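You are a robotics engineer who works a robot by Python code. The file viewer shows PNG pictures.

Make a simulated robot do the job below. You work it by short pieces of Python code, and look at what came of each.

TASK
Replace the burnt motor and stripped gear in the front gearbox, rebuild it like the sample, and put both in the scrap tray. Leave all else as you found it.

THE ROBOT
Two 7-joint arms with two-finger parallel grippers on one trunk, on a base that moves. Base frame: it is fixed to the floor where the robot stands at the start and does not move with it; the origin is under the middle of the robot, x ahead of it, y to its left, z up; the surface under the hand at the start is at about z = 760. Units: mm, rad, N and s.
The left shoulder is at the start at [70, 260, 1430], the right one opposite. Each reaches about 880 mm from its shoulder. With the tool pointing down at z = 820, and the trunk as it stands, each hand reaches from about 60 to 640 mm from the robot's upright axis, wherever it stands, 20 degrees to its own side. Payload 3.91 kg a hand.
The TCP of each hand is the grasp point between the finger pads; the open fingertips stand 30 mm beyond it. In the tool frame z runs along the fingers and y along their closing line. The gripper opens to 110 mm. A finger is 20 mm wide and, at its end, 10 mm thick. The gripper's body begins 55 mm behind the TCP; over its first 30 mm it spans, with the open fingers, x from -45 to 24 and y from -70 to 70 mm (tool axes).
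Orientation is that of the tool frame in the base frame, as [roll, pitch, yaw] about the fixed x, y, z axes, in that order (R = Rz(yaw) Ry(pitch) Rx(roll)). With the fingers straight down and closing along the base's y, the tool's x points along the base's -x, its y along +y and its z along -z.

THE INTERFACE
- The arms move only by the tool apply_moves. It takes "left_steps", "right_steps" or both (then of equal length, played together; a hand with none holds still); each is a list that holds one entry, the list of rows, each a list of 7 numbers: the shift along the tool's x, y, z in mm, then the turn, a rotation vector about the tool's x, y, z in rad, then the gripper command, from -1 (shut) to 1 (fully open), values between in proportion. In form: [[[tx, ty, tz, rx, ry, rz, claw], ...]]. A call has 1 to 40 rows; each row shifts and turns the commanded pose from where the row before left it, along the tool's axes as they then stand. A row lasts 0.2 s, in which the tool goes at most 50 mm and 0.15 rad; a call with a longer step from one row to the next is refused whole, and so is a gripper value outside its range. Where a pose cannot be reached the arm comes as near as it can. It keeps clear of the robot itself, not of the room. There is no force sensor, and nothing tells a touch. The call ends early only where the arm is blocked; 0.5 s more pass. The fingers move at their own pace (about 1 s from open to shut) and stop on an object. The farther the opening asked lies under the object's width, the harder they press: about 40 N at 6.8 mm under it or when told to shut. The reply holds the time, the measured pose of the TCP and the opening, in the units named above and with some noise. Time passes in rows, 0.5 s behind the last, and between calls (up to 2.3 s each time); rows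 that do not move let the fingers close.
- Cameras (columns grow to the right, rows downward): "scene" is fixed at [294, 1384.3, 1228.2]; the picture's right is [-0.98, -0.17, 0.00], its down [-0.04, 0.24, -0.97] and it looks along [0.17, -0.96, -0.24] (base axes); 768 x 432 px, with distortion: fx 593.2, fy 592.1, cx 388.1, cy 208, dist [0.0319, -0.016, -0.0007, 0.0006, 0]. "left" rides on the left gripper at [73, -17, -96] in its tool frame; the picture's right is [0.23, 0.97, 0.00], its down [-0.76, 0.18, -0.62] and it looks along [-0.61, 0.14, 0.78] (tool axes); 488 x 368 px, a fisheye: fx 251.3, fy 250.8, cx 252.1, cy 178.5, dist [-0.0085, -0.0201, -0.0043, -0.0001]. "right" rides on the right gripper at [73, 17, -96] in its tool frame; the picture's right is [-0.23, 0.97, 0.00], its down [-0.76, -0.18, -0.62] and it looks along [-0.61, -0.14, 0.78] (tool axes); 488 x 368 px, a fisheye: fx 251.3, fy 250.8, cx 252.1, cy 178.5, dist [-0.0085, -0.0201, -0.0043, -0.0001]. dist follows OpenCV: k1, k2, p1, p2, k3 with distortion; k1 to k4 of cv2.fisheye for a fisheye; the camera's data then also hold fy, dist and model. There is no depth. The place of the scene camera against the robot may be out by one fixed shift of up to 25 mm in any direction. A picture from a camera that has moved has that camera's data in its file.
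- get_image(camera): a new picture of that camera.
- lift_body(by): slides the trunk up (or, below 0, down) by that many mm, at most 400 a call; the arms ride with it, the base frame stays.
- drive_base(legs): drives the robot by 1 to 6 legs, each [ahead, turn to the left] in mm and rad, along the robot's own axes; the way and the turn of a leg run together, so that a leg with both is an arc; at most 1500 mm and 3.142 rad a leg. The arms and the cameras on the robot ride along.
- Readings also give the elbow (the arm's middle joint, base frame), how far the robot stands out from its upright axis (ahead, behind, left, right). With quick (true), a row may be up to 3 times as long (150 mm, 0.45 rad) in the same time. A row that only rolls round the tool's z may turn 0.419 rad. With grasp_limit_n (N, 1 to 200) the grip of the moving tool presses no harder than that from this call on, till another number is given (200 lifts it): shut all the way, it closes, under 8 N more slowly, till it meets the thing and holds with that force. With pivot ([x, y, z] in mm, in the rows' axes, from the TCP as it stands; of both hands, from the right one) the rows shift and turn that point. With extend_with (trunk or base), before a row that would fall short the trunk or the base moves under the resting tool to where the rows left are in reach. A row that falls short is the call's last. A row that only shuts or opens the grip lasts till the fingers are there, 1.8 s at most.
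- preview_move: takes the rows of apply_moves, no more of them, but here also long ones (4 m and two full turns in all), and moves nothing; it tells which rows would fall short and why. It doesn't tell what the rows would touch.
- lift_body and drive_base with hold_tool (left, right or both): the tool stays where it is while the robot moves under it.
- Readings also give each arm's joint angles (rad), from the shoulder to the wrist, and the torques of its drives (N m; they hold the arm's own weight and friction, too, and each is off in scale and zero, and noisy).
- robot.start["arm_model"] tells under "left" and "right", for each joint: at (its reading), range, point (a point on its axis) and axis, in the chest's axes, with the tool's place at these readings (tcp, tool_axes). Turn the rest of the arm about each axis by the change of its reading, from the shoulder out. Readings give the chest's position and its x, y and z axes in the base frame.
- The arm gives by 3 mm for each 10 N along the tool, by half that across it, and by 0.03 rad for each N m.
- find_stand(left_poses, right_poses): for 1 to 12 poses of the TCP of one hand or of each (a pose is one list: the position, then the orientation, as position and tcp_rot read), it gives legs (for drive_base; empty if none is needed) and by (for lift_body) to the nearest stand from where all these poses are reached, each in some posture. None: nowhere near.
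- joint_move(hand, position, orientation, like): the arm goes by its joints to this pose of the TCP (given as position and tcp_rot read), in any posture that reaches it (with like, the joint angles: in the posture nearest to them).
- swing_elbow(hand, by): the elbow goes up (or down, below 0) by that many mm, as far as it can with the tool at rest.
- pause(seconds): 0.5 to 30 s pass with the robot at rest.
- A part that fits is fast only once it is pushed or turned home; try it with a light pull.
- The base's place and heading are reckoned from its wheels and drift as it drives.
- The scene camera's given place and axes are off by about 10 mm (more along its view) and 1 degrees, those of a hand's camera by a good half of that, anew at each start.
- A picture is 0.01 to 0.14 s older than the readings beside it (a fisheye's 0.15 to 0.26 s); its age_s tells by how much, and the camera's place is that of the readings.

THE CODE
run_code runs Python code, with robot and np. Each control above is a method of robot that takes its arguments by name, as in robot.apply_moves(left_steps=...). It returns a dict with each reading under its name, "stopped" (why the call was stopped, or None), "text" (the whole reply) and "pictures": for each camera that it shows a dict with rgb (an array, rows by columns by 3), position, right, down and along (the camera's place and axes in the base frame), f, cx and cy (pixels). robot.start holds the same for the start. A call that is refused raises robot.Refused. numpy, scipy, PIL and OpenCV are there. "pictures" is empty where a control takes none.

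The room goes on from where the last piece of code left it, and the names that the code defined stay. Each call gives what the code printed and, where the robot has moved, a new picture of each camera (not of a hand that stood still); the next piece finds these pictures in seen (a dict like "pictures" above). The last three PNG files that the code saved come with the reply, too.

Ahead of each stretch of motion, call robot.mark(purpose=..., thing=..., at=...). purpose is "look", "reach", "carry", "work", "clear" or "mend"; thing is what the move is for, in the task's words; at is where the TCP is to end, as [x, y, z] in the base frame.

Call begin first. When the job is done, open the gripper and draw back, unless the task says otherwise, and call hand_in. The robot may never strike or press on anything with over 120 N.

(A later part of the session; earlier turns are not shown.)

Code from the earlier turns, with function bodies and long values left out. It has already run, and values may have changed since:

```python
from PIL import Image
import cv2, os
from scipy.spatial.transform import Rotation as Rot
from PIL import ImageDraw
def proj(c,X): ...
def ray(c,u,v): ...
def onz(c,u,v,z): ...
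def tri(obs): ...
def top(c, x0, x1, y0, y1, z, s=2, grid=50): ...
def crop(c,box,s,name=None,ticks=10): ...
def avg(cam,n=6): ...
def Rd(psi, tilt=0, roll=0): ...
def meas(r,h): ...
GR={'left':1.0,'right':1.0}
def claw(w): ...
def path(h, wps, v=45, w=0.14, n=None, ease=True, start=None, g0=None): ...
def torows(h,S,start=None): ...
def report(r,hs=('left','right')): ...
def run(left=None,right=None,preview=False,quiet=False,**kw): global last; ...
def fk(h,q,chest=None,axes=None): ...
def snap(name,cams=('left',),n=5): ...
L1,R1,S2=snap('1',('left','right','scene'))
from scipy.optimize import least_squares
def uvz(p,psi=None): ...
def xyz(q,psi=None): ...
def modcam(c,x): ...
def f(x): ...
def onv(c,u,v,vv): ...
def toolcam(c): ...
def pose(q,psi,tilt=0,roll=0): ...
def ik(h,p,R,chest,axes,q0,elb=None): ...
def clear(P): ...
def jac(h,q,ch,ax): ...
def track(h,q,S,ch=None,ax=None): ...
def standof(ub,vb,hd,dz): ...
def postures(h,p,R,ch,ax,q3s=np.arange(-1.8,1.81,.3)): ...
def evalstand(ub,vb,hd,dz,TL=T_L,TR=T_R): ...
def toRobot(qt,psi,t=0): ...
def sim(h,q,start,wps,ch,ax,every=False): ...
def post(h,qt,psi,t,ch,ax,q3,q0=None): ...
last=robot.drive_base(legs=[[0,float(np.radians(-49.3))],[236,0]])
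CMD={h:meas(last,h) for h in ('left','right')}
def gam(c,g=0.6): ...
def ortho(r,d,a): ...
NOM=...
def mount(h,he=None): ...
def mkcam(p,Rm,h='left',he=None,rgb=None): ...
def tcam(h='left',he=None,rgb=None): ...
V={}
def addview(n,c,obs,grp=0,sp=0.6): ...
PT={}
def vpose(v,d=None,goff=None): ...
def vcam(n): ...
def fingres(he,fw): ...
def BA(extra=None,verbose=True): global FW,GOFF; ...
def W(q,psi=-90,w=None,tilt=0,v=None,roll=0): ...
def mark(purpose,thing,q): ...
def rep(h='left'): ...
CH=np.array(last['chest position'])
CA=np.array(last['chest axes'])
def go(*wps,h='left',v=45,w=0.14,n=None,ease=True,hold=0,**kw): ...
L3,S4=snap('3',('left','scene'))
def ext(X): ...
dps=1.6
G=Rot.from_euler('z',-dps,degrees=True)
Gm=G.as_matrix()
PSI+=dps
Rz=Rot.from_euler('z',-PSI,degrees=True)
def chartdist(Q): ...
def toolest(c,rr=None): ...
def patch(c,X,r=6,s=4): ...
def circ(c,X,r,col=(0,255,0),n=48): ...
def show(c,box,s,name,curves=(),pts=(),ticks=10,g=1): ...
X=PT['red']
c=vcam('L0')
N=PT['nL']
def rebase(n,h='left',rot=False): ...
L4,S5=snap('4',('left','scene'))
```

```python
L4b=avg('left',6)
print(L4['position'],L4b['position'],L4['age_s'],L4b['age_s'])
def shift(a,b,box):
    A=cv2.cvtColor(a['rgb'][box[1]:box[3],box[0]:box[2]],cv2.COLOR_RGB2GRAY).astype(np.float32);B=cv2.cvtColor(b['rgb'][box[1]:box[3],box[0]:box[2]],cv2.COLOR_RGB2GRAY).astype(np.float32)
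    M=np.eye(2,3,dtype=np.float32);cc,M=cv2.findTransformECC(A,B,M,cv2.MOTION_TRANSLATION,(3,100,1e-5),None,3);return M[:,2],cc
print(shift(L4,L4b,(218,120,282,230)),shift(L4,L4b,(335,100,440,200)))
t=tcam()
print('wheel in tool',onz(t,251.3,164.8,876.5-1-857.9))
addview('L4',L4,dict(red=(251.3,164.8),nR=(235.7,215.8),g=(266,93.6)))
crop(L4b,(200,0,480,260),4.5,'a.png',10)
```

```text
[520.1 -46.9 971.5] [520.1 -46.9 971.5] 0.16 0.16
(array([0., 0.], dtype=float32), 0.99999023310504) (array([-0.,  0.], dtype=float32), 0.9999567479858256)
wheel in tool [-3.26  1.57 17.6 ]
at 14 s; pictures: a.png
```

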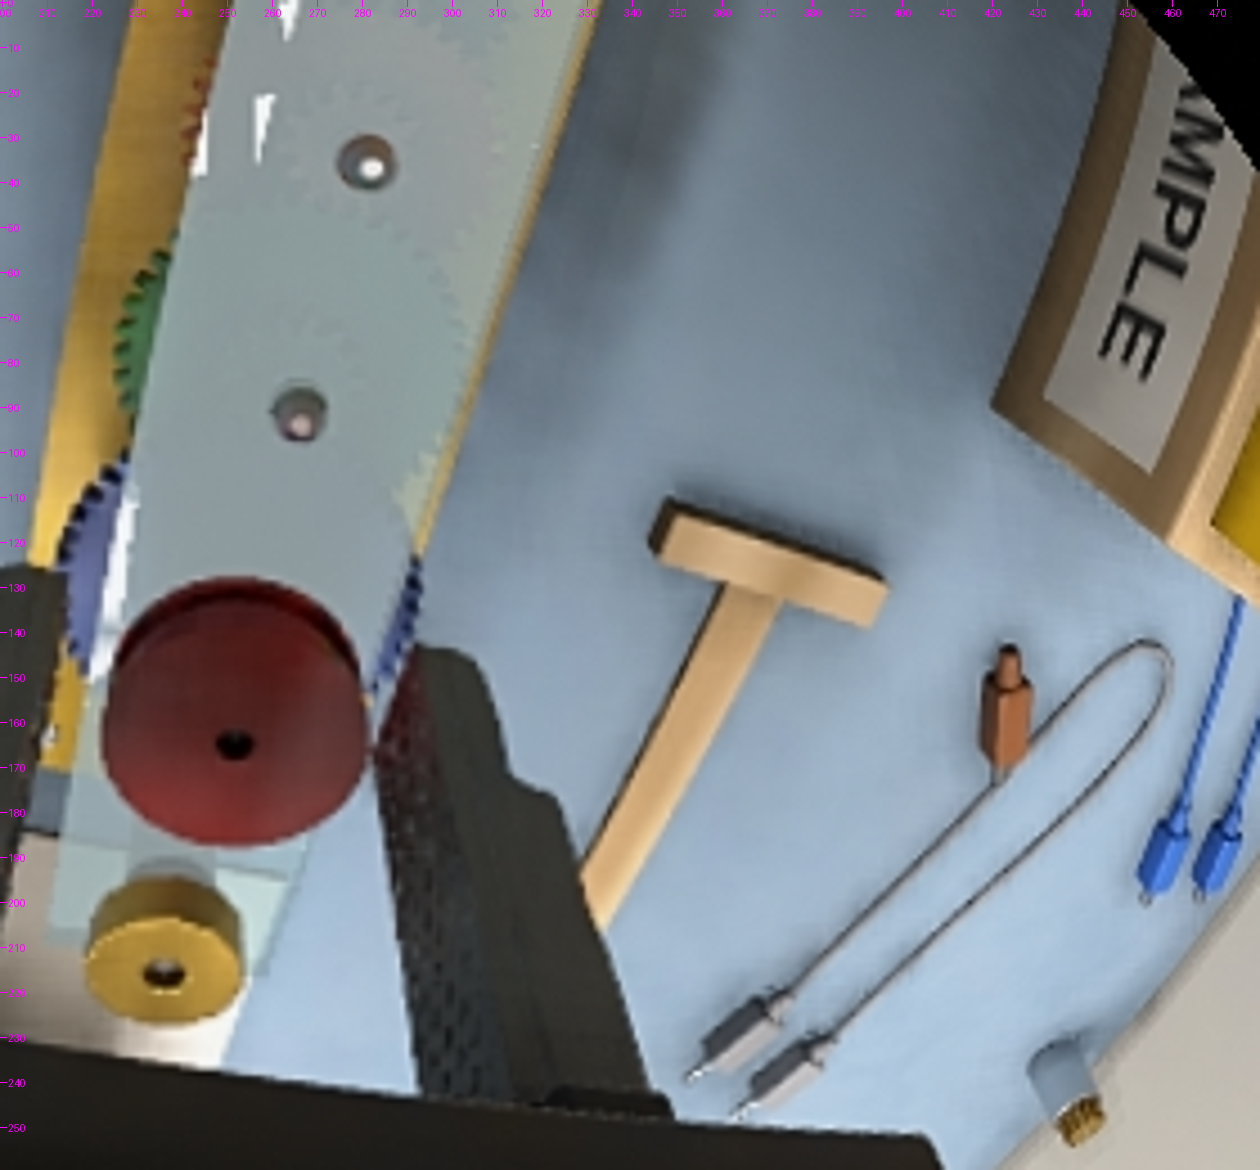

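```python
def cur(h='left'): return uvz(CMD[h][0])
def grip(w,h='left',n=1):
    return [(CMD[h][0],CMD[h][1],claw(w))]*n
def doS(S,h='left',**kw):
    r=run(**{h:S},quiet=True,**kw);rep(h)
    if 'out of reach' in r['text'] or r['stopped']: print(r['text']);raise RuntimeError('short')
    return r
def seq(*items,h='left'):
    # items: ('m',wps,dict) or ('g',width) or ('h',n); returns one list of samples
    S=[];st=CMD[h];g=GR[h]
    for it in items:
        if it[0]=='m': S+=path(h,it[1],start=st,g0=g,**(it[2] if len(it)>2 else {}))
        elif it[0]=='g': S+=[(st[0],st[1],claw(it[1]))]
        elif it[0]=='h': S+=[(st[0],st[1],g)]*it[1]
        st=S[-1][:2];g=S[-1][2]
    return S
def check(S,h='left',minc=12):
    o=track(h,last[h+'_joint angles'],S,CH,CA);cl=min(clear(P) for _,P,_ in o);em=max(e for _,_,e in o)
    if cl<minc or em>3: print('WARN clearance',cl,'err',em,np.round(o[-1][0],2));raise RuntimeError('check')
    pv=robot.preview_move(**{h+'_steps':[torows(h,S)]})
    if 'every row is in reach' not in pv['text']: print(pv['text']);raise RuntimeError('preview')
def do(*items,h='left',minc=12,**kw):
    S=seq(*items,h=h);check(S,h,minc);return doS(S,h,**kw)
CMD['left']=(xyz((524.9,41.8,875.6)),CMD['left'][1])
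do(('m',[W((526.5,38.5,876),-90,40)],dict(v=3,ease=False)),('g',0))
L5,=snap('5');print(shift(L4,L5,(335,100,440,200)))
crop(L5,(180,60,330,240),6,'a.png',10)
```

```text
l cmd [526.5  38.5 876. ] err [ 1.05 -0.93  0.8 ] fkerr [0.76 0.4  0.84] rot [ 0.15 -0.09 -0.05] w 32.8 q [0.26, 0.92, -1.23, 2.12, -1.13, -0.99, 1.36] tq [5.72, 4.79, 4.79, 6.84, 0.1, -0.11, 0.06] t 15.2
(array([ 0.35, -3.58], dtype=float32), 0.9591236841904779)
at 15 s; pictures: scene, left, a.png
```

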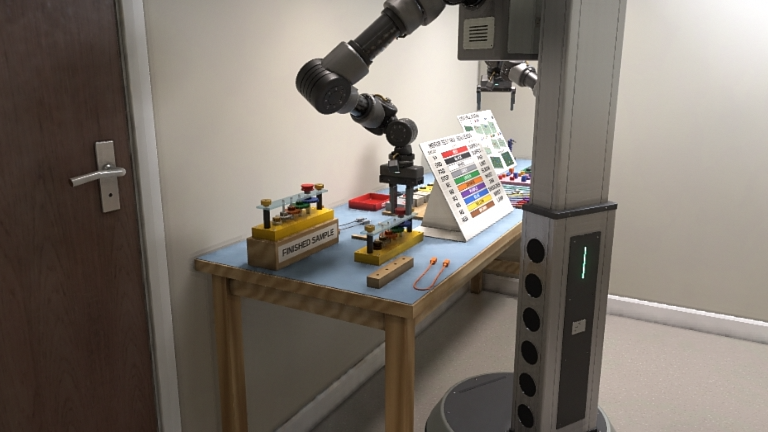

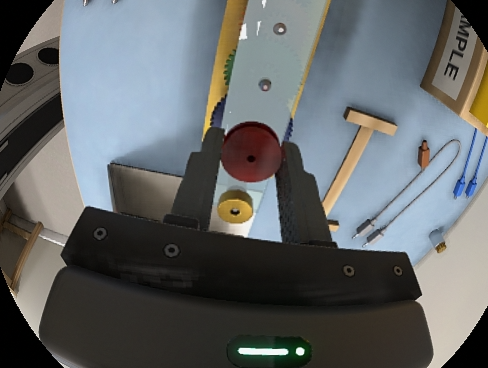

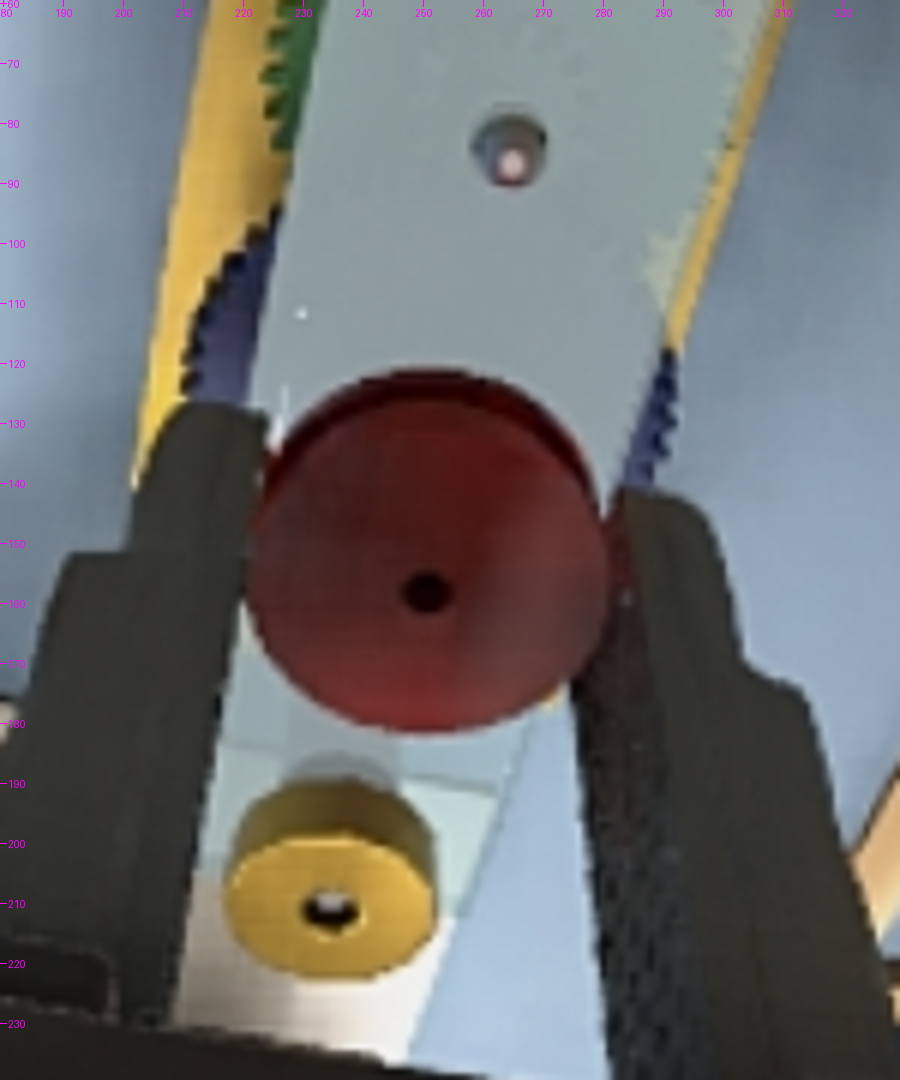

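```python
mark('work','red output wheel',(526.5,38.5,888))
do(('m',[W((526.5,38.5,888))],dict(v=4,ease=False)))
L6,S6=snap('6',('left','scene'))
crop(L6,(180,60,330,240),6,'a.png',10);crop(S6,(370,180,430,235),16,'b.png',5)
```

```text
l cmd [526.5  38.5 888. ] err [0.   1.05 1.2 ] fkerr [-0.99  0.59  1.19] rot [ 0.02 -0.11 -0.13] w 32.8 q [0.28, 0.92, -1.24, 2.17, -1.21, -0.99, 1.45] tq [6.15, 4.89, 3.63, 7.23, -0.11, 0.04, 0.07] t 16.1
at 16 s; pictures: scene, left, a.png, b.png
```

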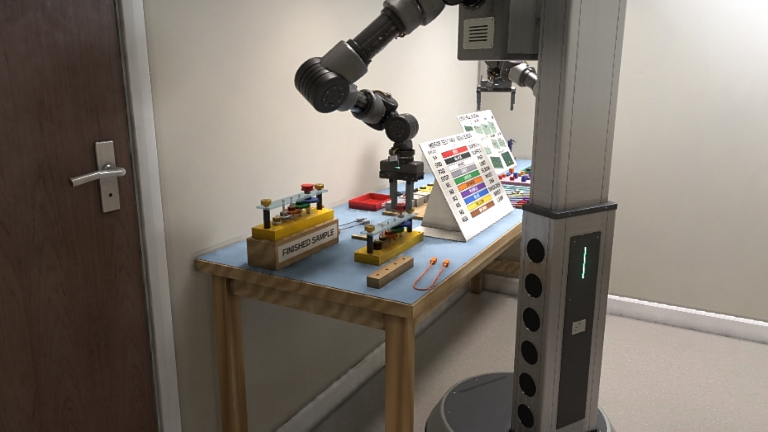

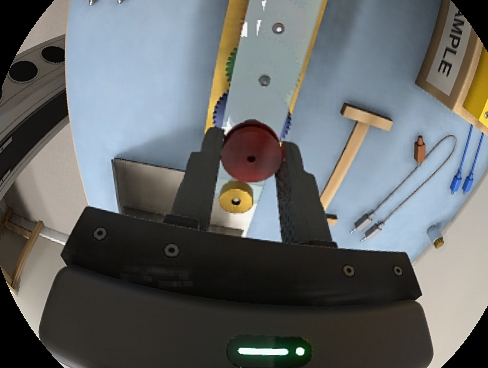

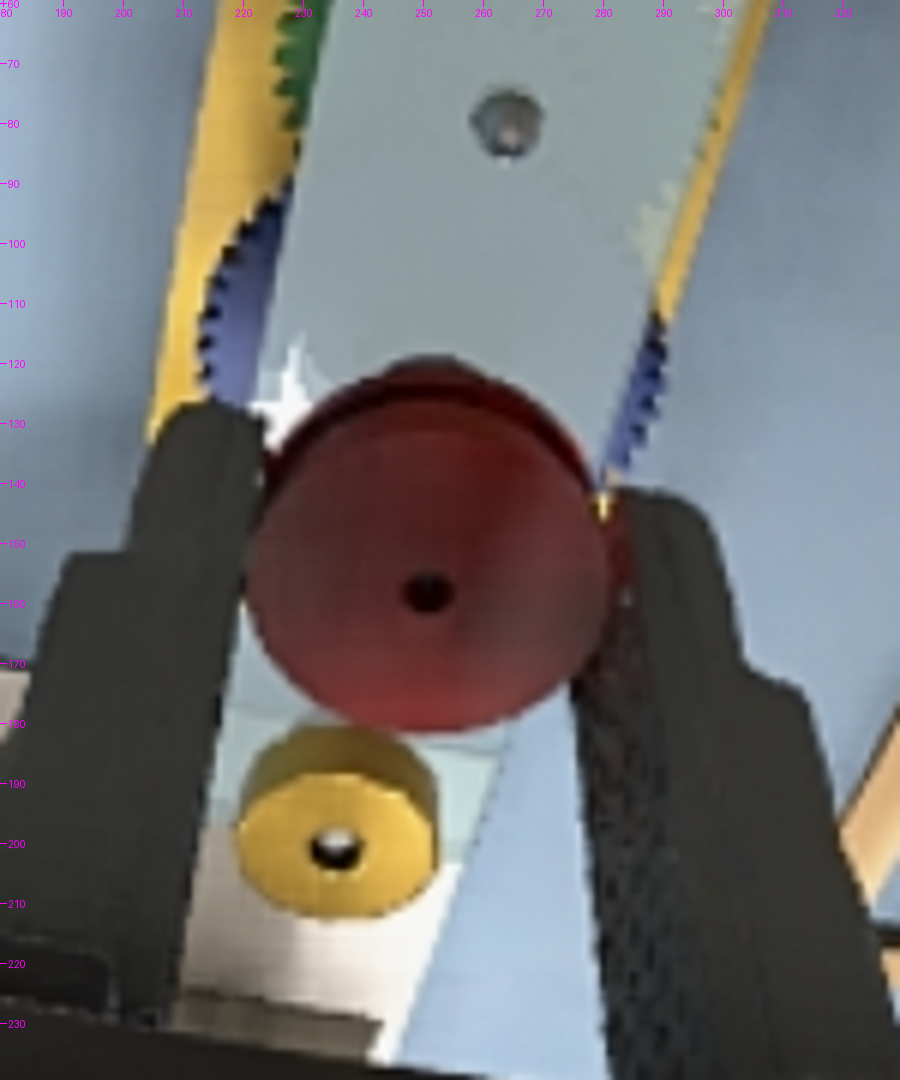

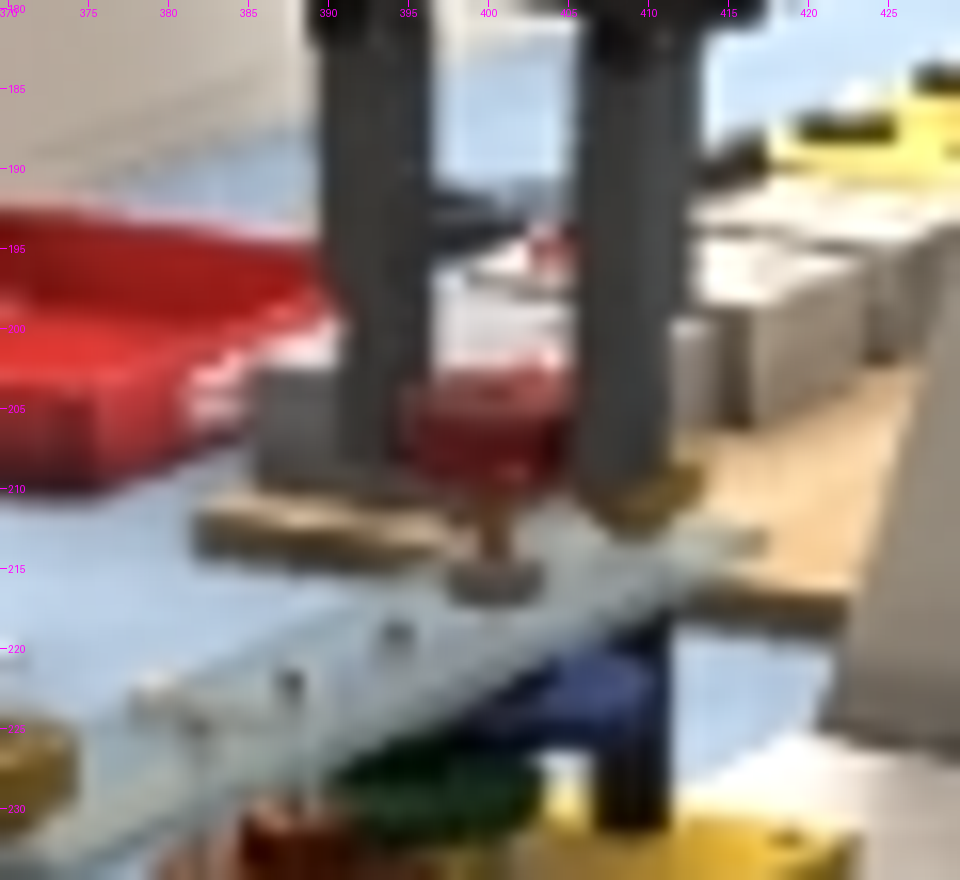

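```python
def tile(views,X,r=9,s=9,name='a.png',cols=4):
    ims=[]
    for n in views:
        c=vcam(n);q=proj(c,X)
        if not(0<q[0]<488 and 0<q[1]<368): continue
        b=(int(q[0])-r,int(q[1])-r,int(q[0])+r+1,int(q[1])+r+1);im=crop(c,b,s,None,5);d=ImageDraw.Draw(im)
        x,y=(q[0]-b[0]+.5)*s,(q[1]-b[1]+.5)*s;d.ellipse([x-2,y-2,x+2,y+2],outline=(0,255,255));d.text((im.width-60,im.height-12),n,fill=(255,255,0));ims.append(im)
    w=ims[0].width;o=Image.new('RGB',(w*min(cols,len(ims)),w*(-(-len(ims)//cols))))
    for i,im in enumerate(ims): o.paste(im,(w*(i%cols),w*(i//cols)))
    if name: o.save(name)
    return o
addview('L5',L5,dict(red=(250.3,158.3),nR=(234.5,211.2),g=(264.6,86.4)))
addview('L6',L6,dict(nR=(235.3,201.2)))
X=tri([(vcam('L2'),367,121.5),(vcam('L4'),419.8,90),(vcam('L0'),64,172.5)]);print(X)
tile(['L0','L2','L3','L4','L5','L6'],X[0],14,14,'a.png',3)
tile(['L1','L2','L3','L4','L5','L6'],PT['Hnf'],14,14,'b.png',3)
```

```text
(array([689.93, 102.39, 755.55]), [0.91, 0.91, 1.19])
at 16 s; pictures: a.png, b.png
```

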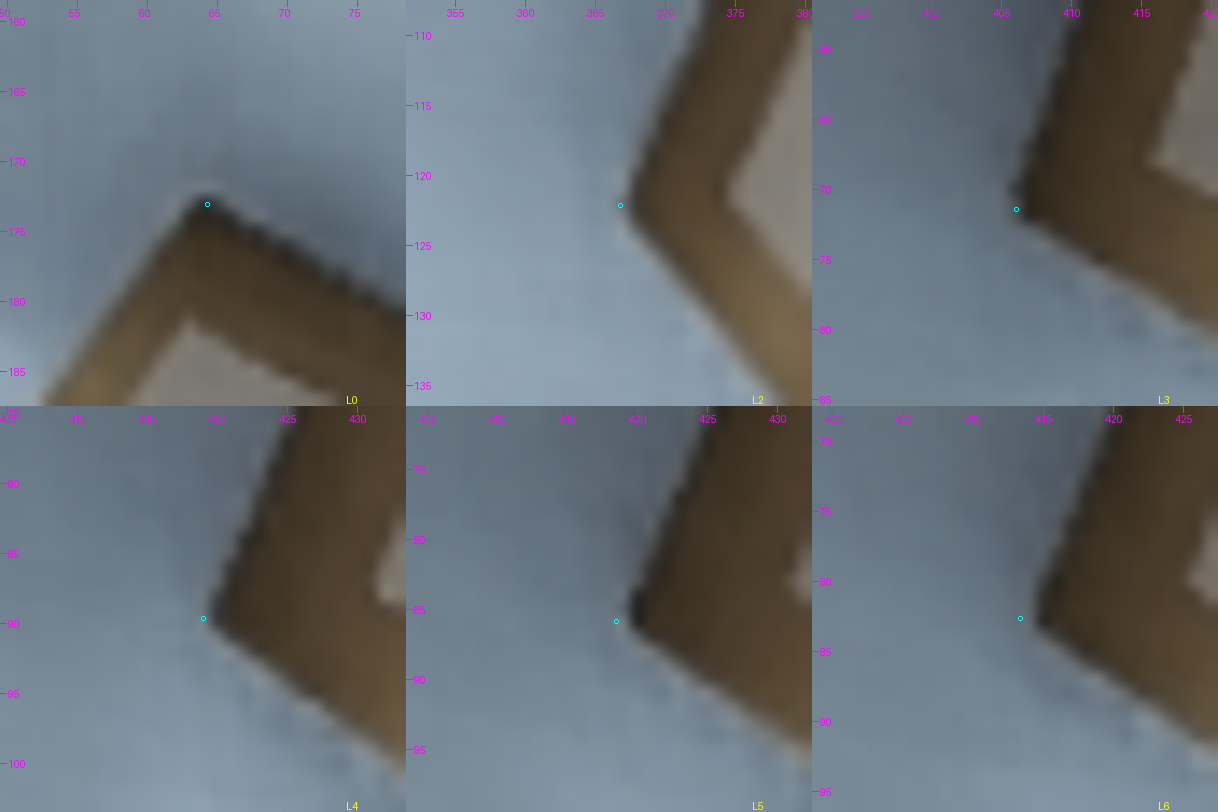

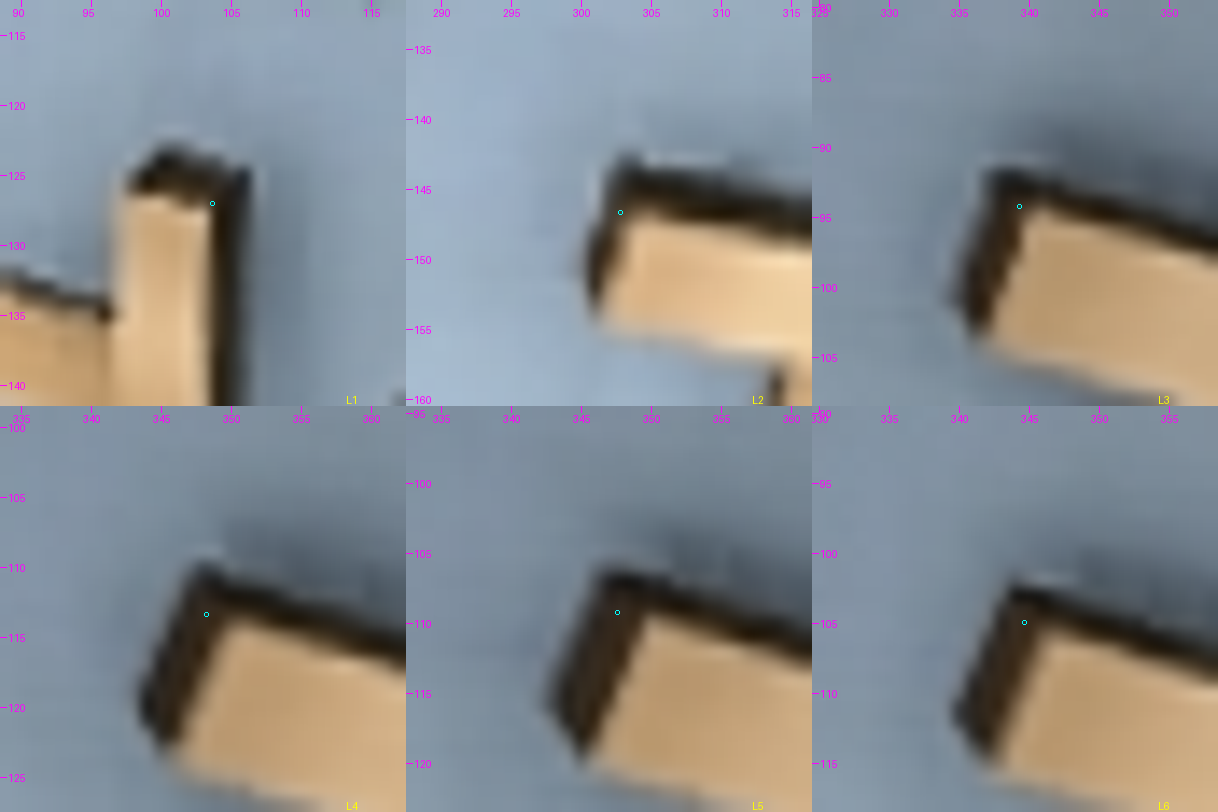

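```python
for n,q in dict(L0=(64.2,172.2),L2=(367,121.9),L3=(405.5,71.2),L4=(419.3,89.9),L5=(419.1,85.8),L6=(414.2,82.9)).items(): V[n]['obs']['sb']=q
for n,q in dict(L2=(303.3,146.6),L3=(339.9,93.9),L4=(349.8,113.6),L5=(349.7,109),L6=(346.3,105.4)).items(): V[n]['obs']['Hnf']=q
for n,q in dict(L1=(106.5,124.5),L2=(302.6,142.7),L3=(336.8,91.3),L4=(347.5,109.6),L5=(346.6,105.7),L6=(343.6,101.6)).items(): V[n]['obs']['Hbot']=q
V['L6']['obs']['g']=(264.3,81.6,.6)
ext0=ext
def ext(X): return np.r_[ext0(X),(X['sb'][2]-X['Hbot'][2])/.3,(X['Hnf']-X['Hbot'])[:2]/.3]
BA(ext)
for n in ('L4','L5','L6'): print(n,vpose(V[n])[0],uvz(V[n]['c']['cmd'][0]))
mark('carry','red output wheel',(440,105,792))
do(('m',[W((526.5,38.5,900),v=10),W((505,55,898)),W((455,92,860)),W((440,105,820)),W((440,105,792),v=16)],dict(v=35)))
L7,S7=snap('7',('left','scene'))
crop(L7,(100,0,488,260),3.8,'a.png',10);crop(S7,(370,190,450,275),12,'b.png',5)
```

```text
HE [ 4.34  1.13 -1.38  3.22 -5.2   5.27] +- [0.51 0.33 0.83 1.4  2.29 2.43] goff [0.67 0.26 1.67] fw [-0.46  0.02] cost 23.94892866631671 173
fing [ 0.28  0.22  0.19  0.77 -0.1   0.04 -0.61 -0.26  0.1  -0.85 -0.74 -0.56 -0.08 -0.03 -0.56  0.02 -0.45 -0.18 -0.47  0.18 -0.   -0.99 -0.66  0.07]
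L1 [-0.3   0.19  0.47  0.11  0.16 -0.38] {'Hff': [-0.8, 0.1]}
L2 [ 1.41 -0.17 -0.41  0.26 -0.16  0.35] {}
L3 [-0.48  0.27  0.62  0.43 -0.47  0.23] {}
L4 [-0.43  0.07  0.25 -0.04  0.27  0.15] {}
L5 [-0.55 -0.1  -0.12 -0.19 -0.29 -0.47] {}
L6 [ 0.46 -0.06 -1.17 -0.14  0.65  0.19] {}
Hbot [617.66  53.17 756.6 ] [1.01 0.95 2.16]
Hfb [ 677.6  -109.38  768.29] [3.1  4.87 4.21]
Hff [ 618.1  -112.56  764.94] [2.03 4.53 3.84]
Hnb [674.79  53.94 769.02] [4.1  2.61 4.14]
Hnf [617.55  53.12 765.64] [1.02 0.95 2.15]
cf [564.14 -66.73 762.16] [1.12 4.01 4.73]
g [526.96  74.8  838.89] [0.41 0.76 1.59]
h1 [432.38 205.26 779.19] [0.98 0.92 2.69]
h2 [432.57 247.52 779.19] [1.07 1.06 2.69]
h3 [432.56 289.81 779.18] [1.18 1.34 2.7 ]
h4 [432.44 332.14 779.18] [1.29 1.7  2.7 ]
nL [526.88 204.58 850.45] [0.71 0.86 1.71]
nR [526.96 -13.37 850.5 ] [0.44 1.66 1.71]
o [526.97 108.51 838.76] [0.45 0.66 1.59]
red [526.97  38.69 858.55] [0.42 1.15 1.69]
sBR [554.71 -20.26 782.45] [0.7  1.59 2.1 ]
sFL [499.06 211.05 782.45] [0.8  0.84 2.09]
sFR [499.07 -20.23 782.44] [0.54 1.55 2.09]
sb [689.15 102.34 756.55] [1.59 0.8  2.16]
w [526.91 140.03 838.7 ] [0.52 0.64 1.6 ]
L4 [525.41  41.65 875.72] [526.5  38.5 876.5]
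L5 [526.96  38.06 876.81] [526.5  38.5 876. ]
L6 [526.52  38.68 887.96] [526.5  38.5 888. ]
left p [500.  -98.9 895.3] err [ 48.91 -65.15 103.3 ] rot err deg [-2.93, -5.25, 1.33] w 0.1 q [0.14, 1.0, -1.25, 2.24, -0.88, -1.17, 1.21] elb [655.2, 107.9, 1208.2]
t 17.6 stopped stopped in row 5 (left hand): the arm was blocked; the commanded pose is now the measured one chest [155.9, -178.3, 1431.4]
time: 17.6
left_position: [500.0, -98.9, 895.3]
left_tcp_rot: [3.039, 0.022, 1.284]
left_grip_width: 0.1
left_joint angles: [0.143, 1.002, -1.255, 2.243, -0.88, -1.171, 1.213]
left_joint torques: [3.86, 6.31, 3.69, 7.68, 1.11, -0.14, -0.35]
left_elbow: [655.2, 107.9, 1208.2]
right_position: [287.3, -885.0, 1109.7]
right_tcp_rot: [3.14, 0.471, 1.563]
right_grip_width: 110.2
right_joint angles: [0.529, 0.262, -0.105, 1.677, -0.12, -1.845, 0.85]
right_joint torques: [20.91, 4.19, 3.53, 7.43, -0.01, 0.23, -0.27]
right_elbow: [81.3, -627.4, 1129.9]
left joints allow a turn about the tool's z of: [4.363, -1.745]
trunk travel left (down, up): [-943.0, -3.0]
robot x, y, heading: [165.6, -178.7, -0.846]
stands out: [672.0, 284.0, 634.0, 436.0]
chest position: [155.9, -178.3, 1431.4]
chest axes: [[0.6615, -0.7499, 0.0031], [0.7499, 0.6615, 0.0009], [-0.0027, 0.0018, 1.0]]
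stopped in row 5 (left hand): the arm was blocked; the commanded pose is now the measured one
l cmd [440. 105. 792.] err [ 66.4 -47.2 103.3] fkerr [ 68.9  -46.43 103.5 ] rot [-1.29 -5.83  1.39] w 0.1 q [0.14, 1.0, -1.25, 2.24, -0.88, -1.17, 1.21] tq [3.86, 6.31, 3.69, 7.68, 1.11, -0.14, -0.35] t 17.6
time: 17.6
left_position: [500.0, -98.9, 895.3]
left_tcp_rot: [3.039, 0.022, 1.284]
left_grip_width: 0.1
left_joint angles: [0.143, 1.002, -1.255, 2.243, -0.88, -1.171, 1.213]
left_joint torques: [3.86, 6.31, 3.69, 7.68, 1.11, -0.14, -0.35]
left_elbow: [655.2, 107.9, 1208.2]
right_position: [287.3, -885.0, 1109.7]
right_tcp_rot: [3.14, 0.471, 1.563]
right_grip_width: 110.2
right_joint angles: [0.529, 0.262, -0.105, 1.677, -0.12, -1.845, 0.85]
right_joint torques: [20.91, 4.19, 3.53, 7.43, -0.01, 0.23, -0.27]
right_elbow: [81.3, -627.4, 1129.9]
left joints allow a turn about the tool's z of: [4.363, -1.745]
trunk travel left (down, up): [-943.0, -3.0]
robot x, y, heading: [165.6, -178.7, -0.846]
stands out: [672.0, 284.0, 634.0, 436.0]
chest position: [155.9, -178.3, 1431.4]
chest axes: [[0.6615, -0.7499, 0.0031], [0.7499, 0.6615, 0.0009], [-0.0027, 0.0018, 1.0]]
stopped in row 5 (left hand): the arm was blocked; the commanded pose is now the measured one
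Traceback (most recent call last):
  File "code34", line 11, in <module>
    do(('m',[W((526.5,38.5,900),v=10),W((505,55,898)),W((455,92,860)),W((440,105,820)),W((440,105,792),v=16)],dict(v=35)))
    ~~^^^^^^^^^^^^^^^^^^^^^^^^^^^^^^^^^^^^^^^^^^^^^^^^^^^^^^^^^^^^^^^^^^^^^^^^^^^^^^^^^^^^^^^^^^^^^^^^^^^^^^^^^^^^^^^^^^^^
  File "code31", line 24, in do
    S=seq(*items,h=h);check(S,h,minc);return doS(S,h,**kw)
                                             ~~~^^^^^^^^^^
  File "code31", line 7, in doS
    if 'out of reach' in r['text'] or r['stopped']: print(r['text']);raise RuntimeError('short')
                                                                     ^^^^^^^^^^^^^^^^^^^^^^^^^^^
RuntimeError: short
at 18 s; pictures: scene, right, left
```

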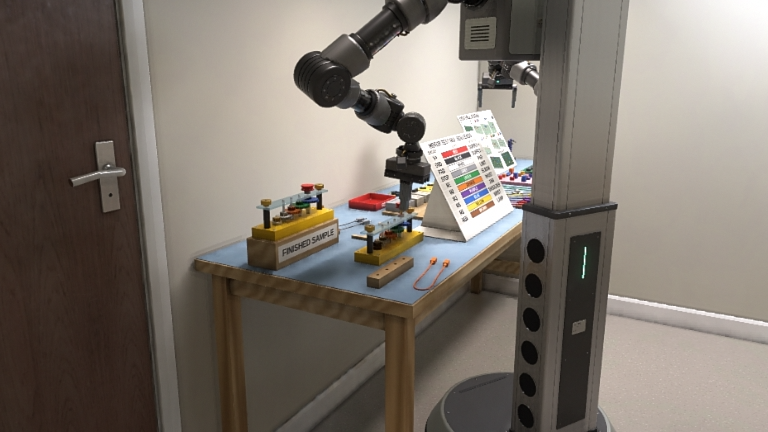

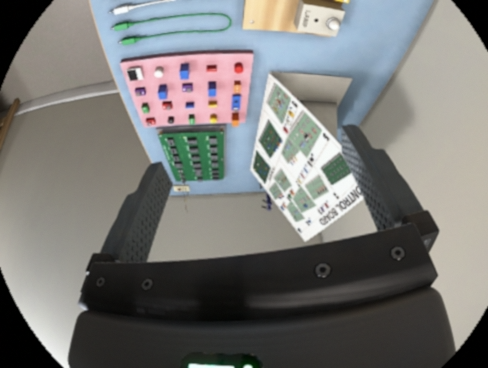

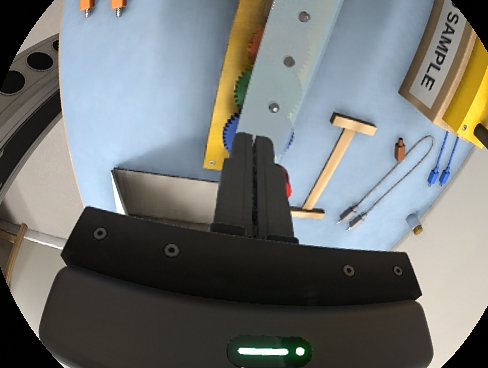

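```python
Sbad=path('left',[W((526.5,38.5,900),v=10),W((505,55,898)),W((455,92,860)),W((440,105,820)),W((440,105,792),v=16)],v=35,start=L6['cmd'])
for s_ in Sbad: print(uvz(s_[0]))
CMD['left']=meas(last,'left')
L7,S7=snap('7',('left','scene'),8)
crop(gam(L7,.8),(180,60,350,250),6,'a.png',10);crop(S7,(350,170,450,265),12,'b.png',5)
```

```text
[526.5   38.5  892.43]
[522.94  41.23 899.67]
[499.3   59.22 893.67]
[478.03  74.95 877.51]
[456.77  90.69 861.35]
[445.46 100.27 834.55]
[440.   105.   813.25]
[440.   105.   799.08]
[440. 105. 792.]
at 18 s; pictures: a.png, b.png
```

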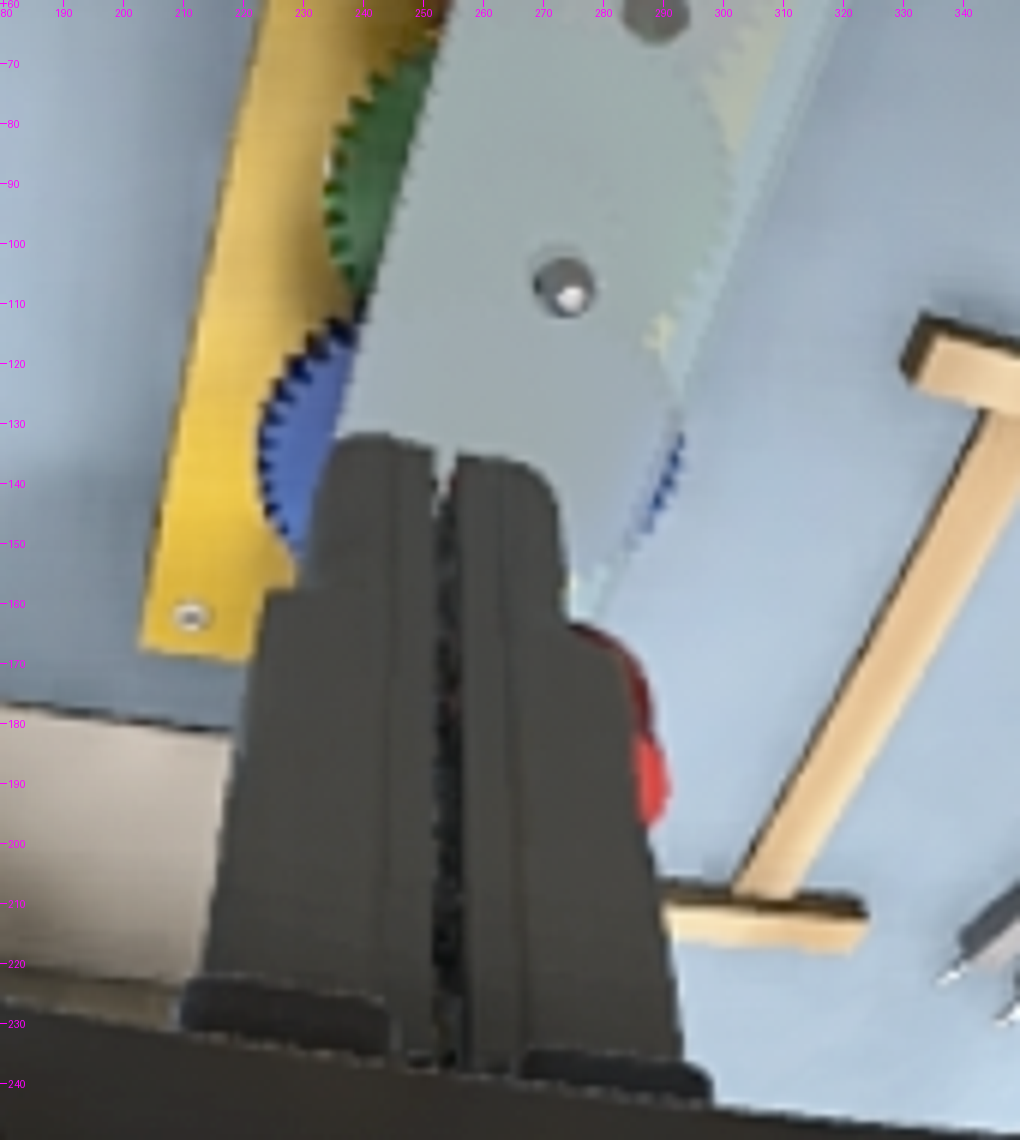

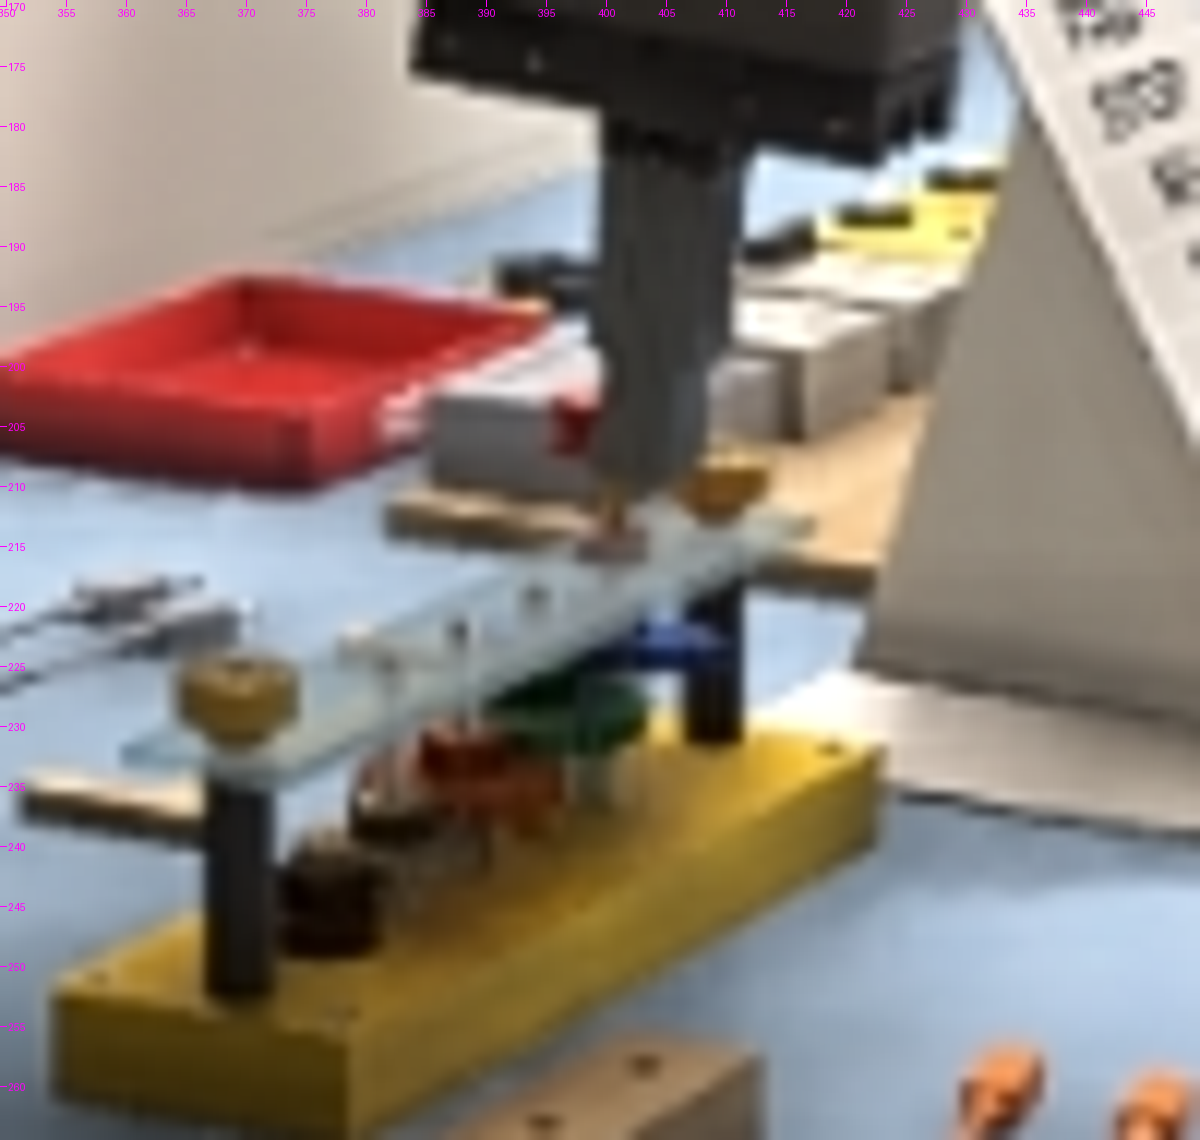

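```python
addview('L7',L7,dict(sFR=(211.2,162.1),g=(274.1,108.6),Hnf=(335.5,114.8),Hbot=(333,111.2)),sp=1.5)
def PnP(n,verbose=True):
    v=V[n];ks=[k for k in v['obs'] if k in PT];X=np.array([PT[k] for k in ks]);uv=np.array([v['obs'][k][:2] for k in ks]);sg=np.array([[v['obs'][k][2] if len(v['obs'][k])>2 else .4] for k in ks])
    f=lambda d:np.r_[d[:3]/v['sp'],d[3:]/1.5,((proj(mkcam(*vpose(v,d),v['c'].get('hand','left')),X)-uv)/sg).ravel()]
    s=least_squares(f,np.zeros(6),loss='soft_l1',f_scale=2);v['d']=s.x
    if verbose: print(n,'pose',vpose(v)[0],'d',s.x,'res',dict(zip(ks,np.round(s.fun[6:].reshape(-1,2)*sg,1).tolist())))
    return vpose(v)
p,R=PnP('L7');print('tip',p+30*R[:,2],R)
c=vcam('L7')
pts_top=[(290.6,190),(288.5,196.5),(288.7,183)];pts_bot=[(275,163.3),(283,167),(287.7,176)]
for zt in (868,871.5,875):
    print(zt,[onz(c,*q,zt)[:2] for q in pts_top],[onz(c,*q,zt-12)[:2] for q in pts_bot])
    s=least_squares(lambda x:[np.linalg.norm(onz(c,*q,zt)[:2]-x)-17 for q in pts_top]+[np.linalg.norm(onz(c,*q,zt-12)[:2]-x)-17 for q in pts_bot],[525,38]);print(s.x,s.fun)
S7b=avg('scene',30)
a=crop(S5,(385,195,420,242),22,None,5);b=crop(S6,(385,195,420,242),22,None,5);d=crop(S7b,(385,195,420,242),22,None,5)
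o=Image.new('RGB',(a.width*3,a.height));[o.paste(x,(i*a.width,0)) for i,x in enumerate((a,b,d))];o.resize((1848,827)).save('a.png')
crop(S7b,(265,178,335,232),20,'b.png',5)
```

```text
L7 pose [509.87  58.72 895.9 ] d [ 1.53  0.55  0.69 -0.29 -2.12  0.44] res {'sFR': [0.7, -0.0], 'g': [-1.0, -0.4], 'Hnf': [0.5, 0.4], 'Hbot': [0.2, 0.2]}
tip [513.    58.09 866.07] [[-0.02  0.99  0.1 ]
 [ 1.    0.03 -0.02]
 [-0.02  0.1  -0.99]]
868 [array([548.71,  30.56]), array([549.46,  24.19]), array([545.06,  36.61])] [array([535.38,  42.44]), array([541.99,  40.34]), array([548.17,  33.02])]
[532.51  25.79] [-0.11  0.02 -0.43 -0.1   0.37  0.25]
871.5 [array([546.79,  33.65]), array([547.52,  27.46]), array([543.24,  39.52])] [array([533.98,  44.94]), array([540.42,  42.9 ]), array([546.43,  35.76])]
[530.69  28.5 ] [-0.1  -0.15 -0.3  -0.24  0.38  0.33]
875 [array([544.87,  36.74]), array([545.57,  30.74]), array([541.43,  42.44])] [array([532.59,  47.44]), array([538.85,  45.45]), array([544.7 ,  38.51])]
[528.89  31.22] [-0.09 -0.3  -0.17 -0.36  0.38  0.42]
at 18 s; pictures: a.png, b.png
```

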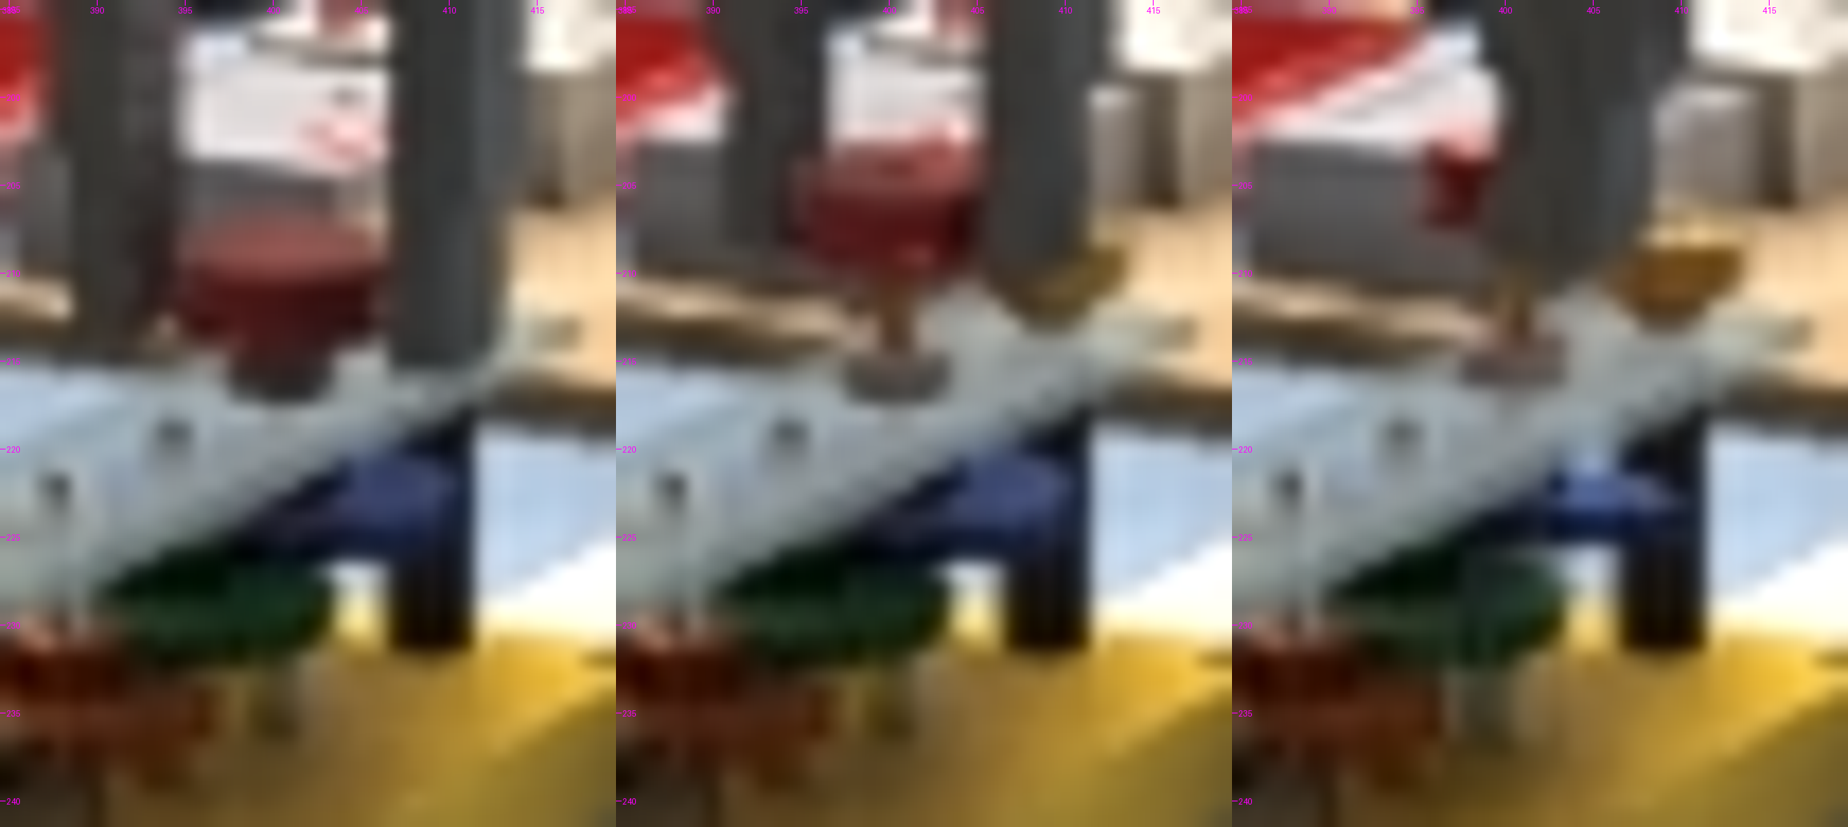

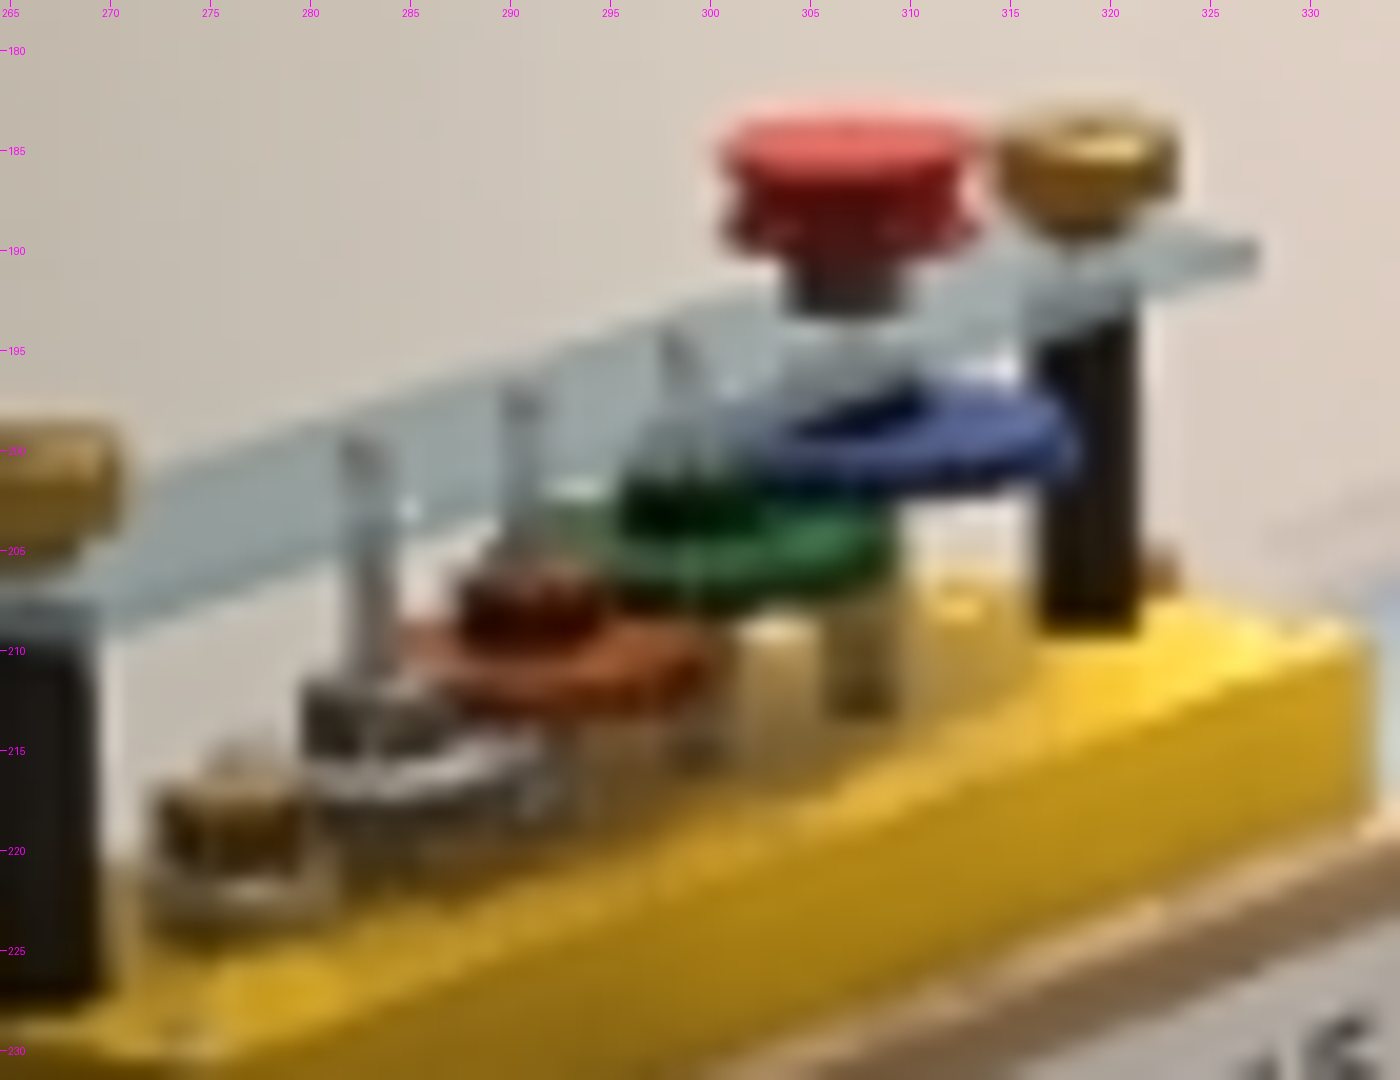

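```python
CMD['left']=(xyz(p),Rz.inv()*Rot.from_matrix(R))
mark('mend','red output wheel',(515,78,915))
do(('m',[W((511,70,903),-90,10),W((515,78,915),-90,70)],dict(v=12,w=.06)),('h',1))
L8,S8=snap('8',('left','scene'),10)
crop(gam(L8,.8),(190,70,340,220),8,'a.png',10);crop(S8,(375,192,425,245),20,'b.png',5)
```

```text
l cmd [515.  78. 915.] err [ 2.13 -2.19 -0.8 ] fkerr [ 0.24 -0.18 -0.88] rot [0.41 0.54 0.03] w 69.4 q [0.26, 1.05, -1.26, 2.28, -1.14, -0.98, 1.44] tq [4.12, 6.46, 4.38, 6.48, 0.15, 0.01, 0.0] t 19.9
at 20 s; pictures: scene, right, left, a.png, b.png
```

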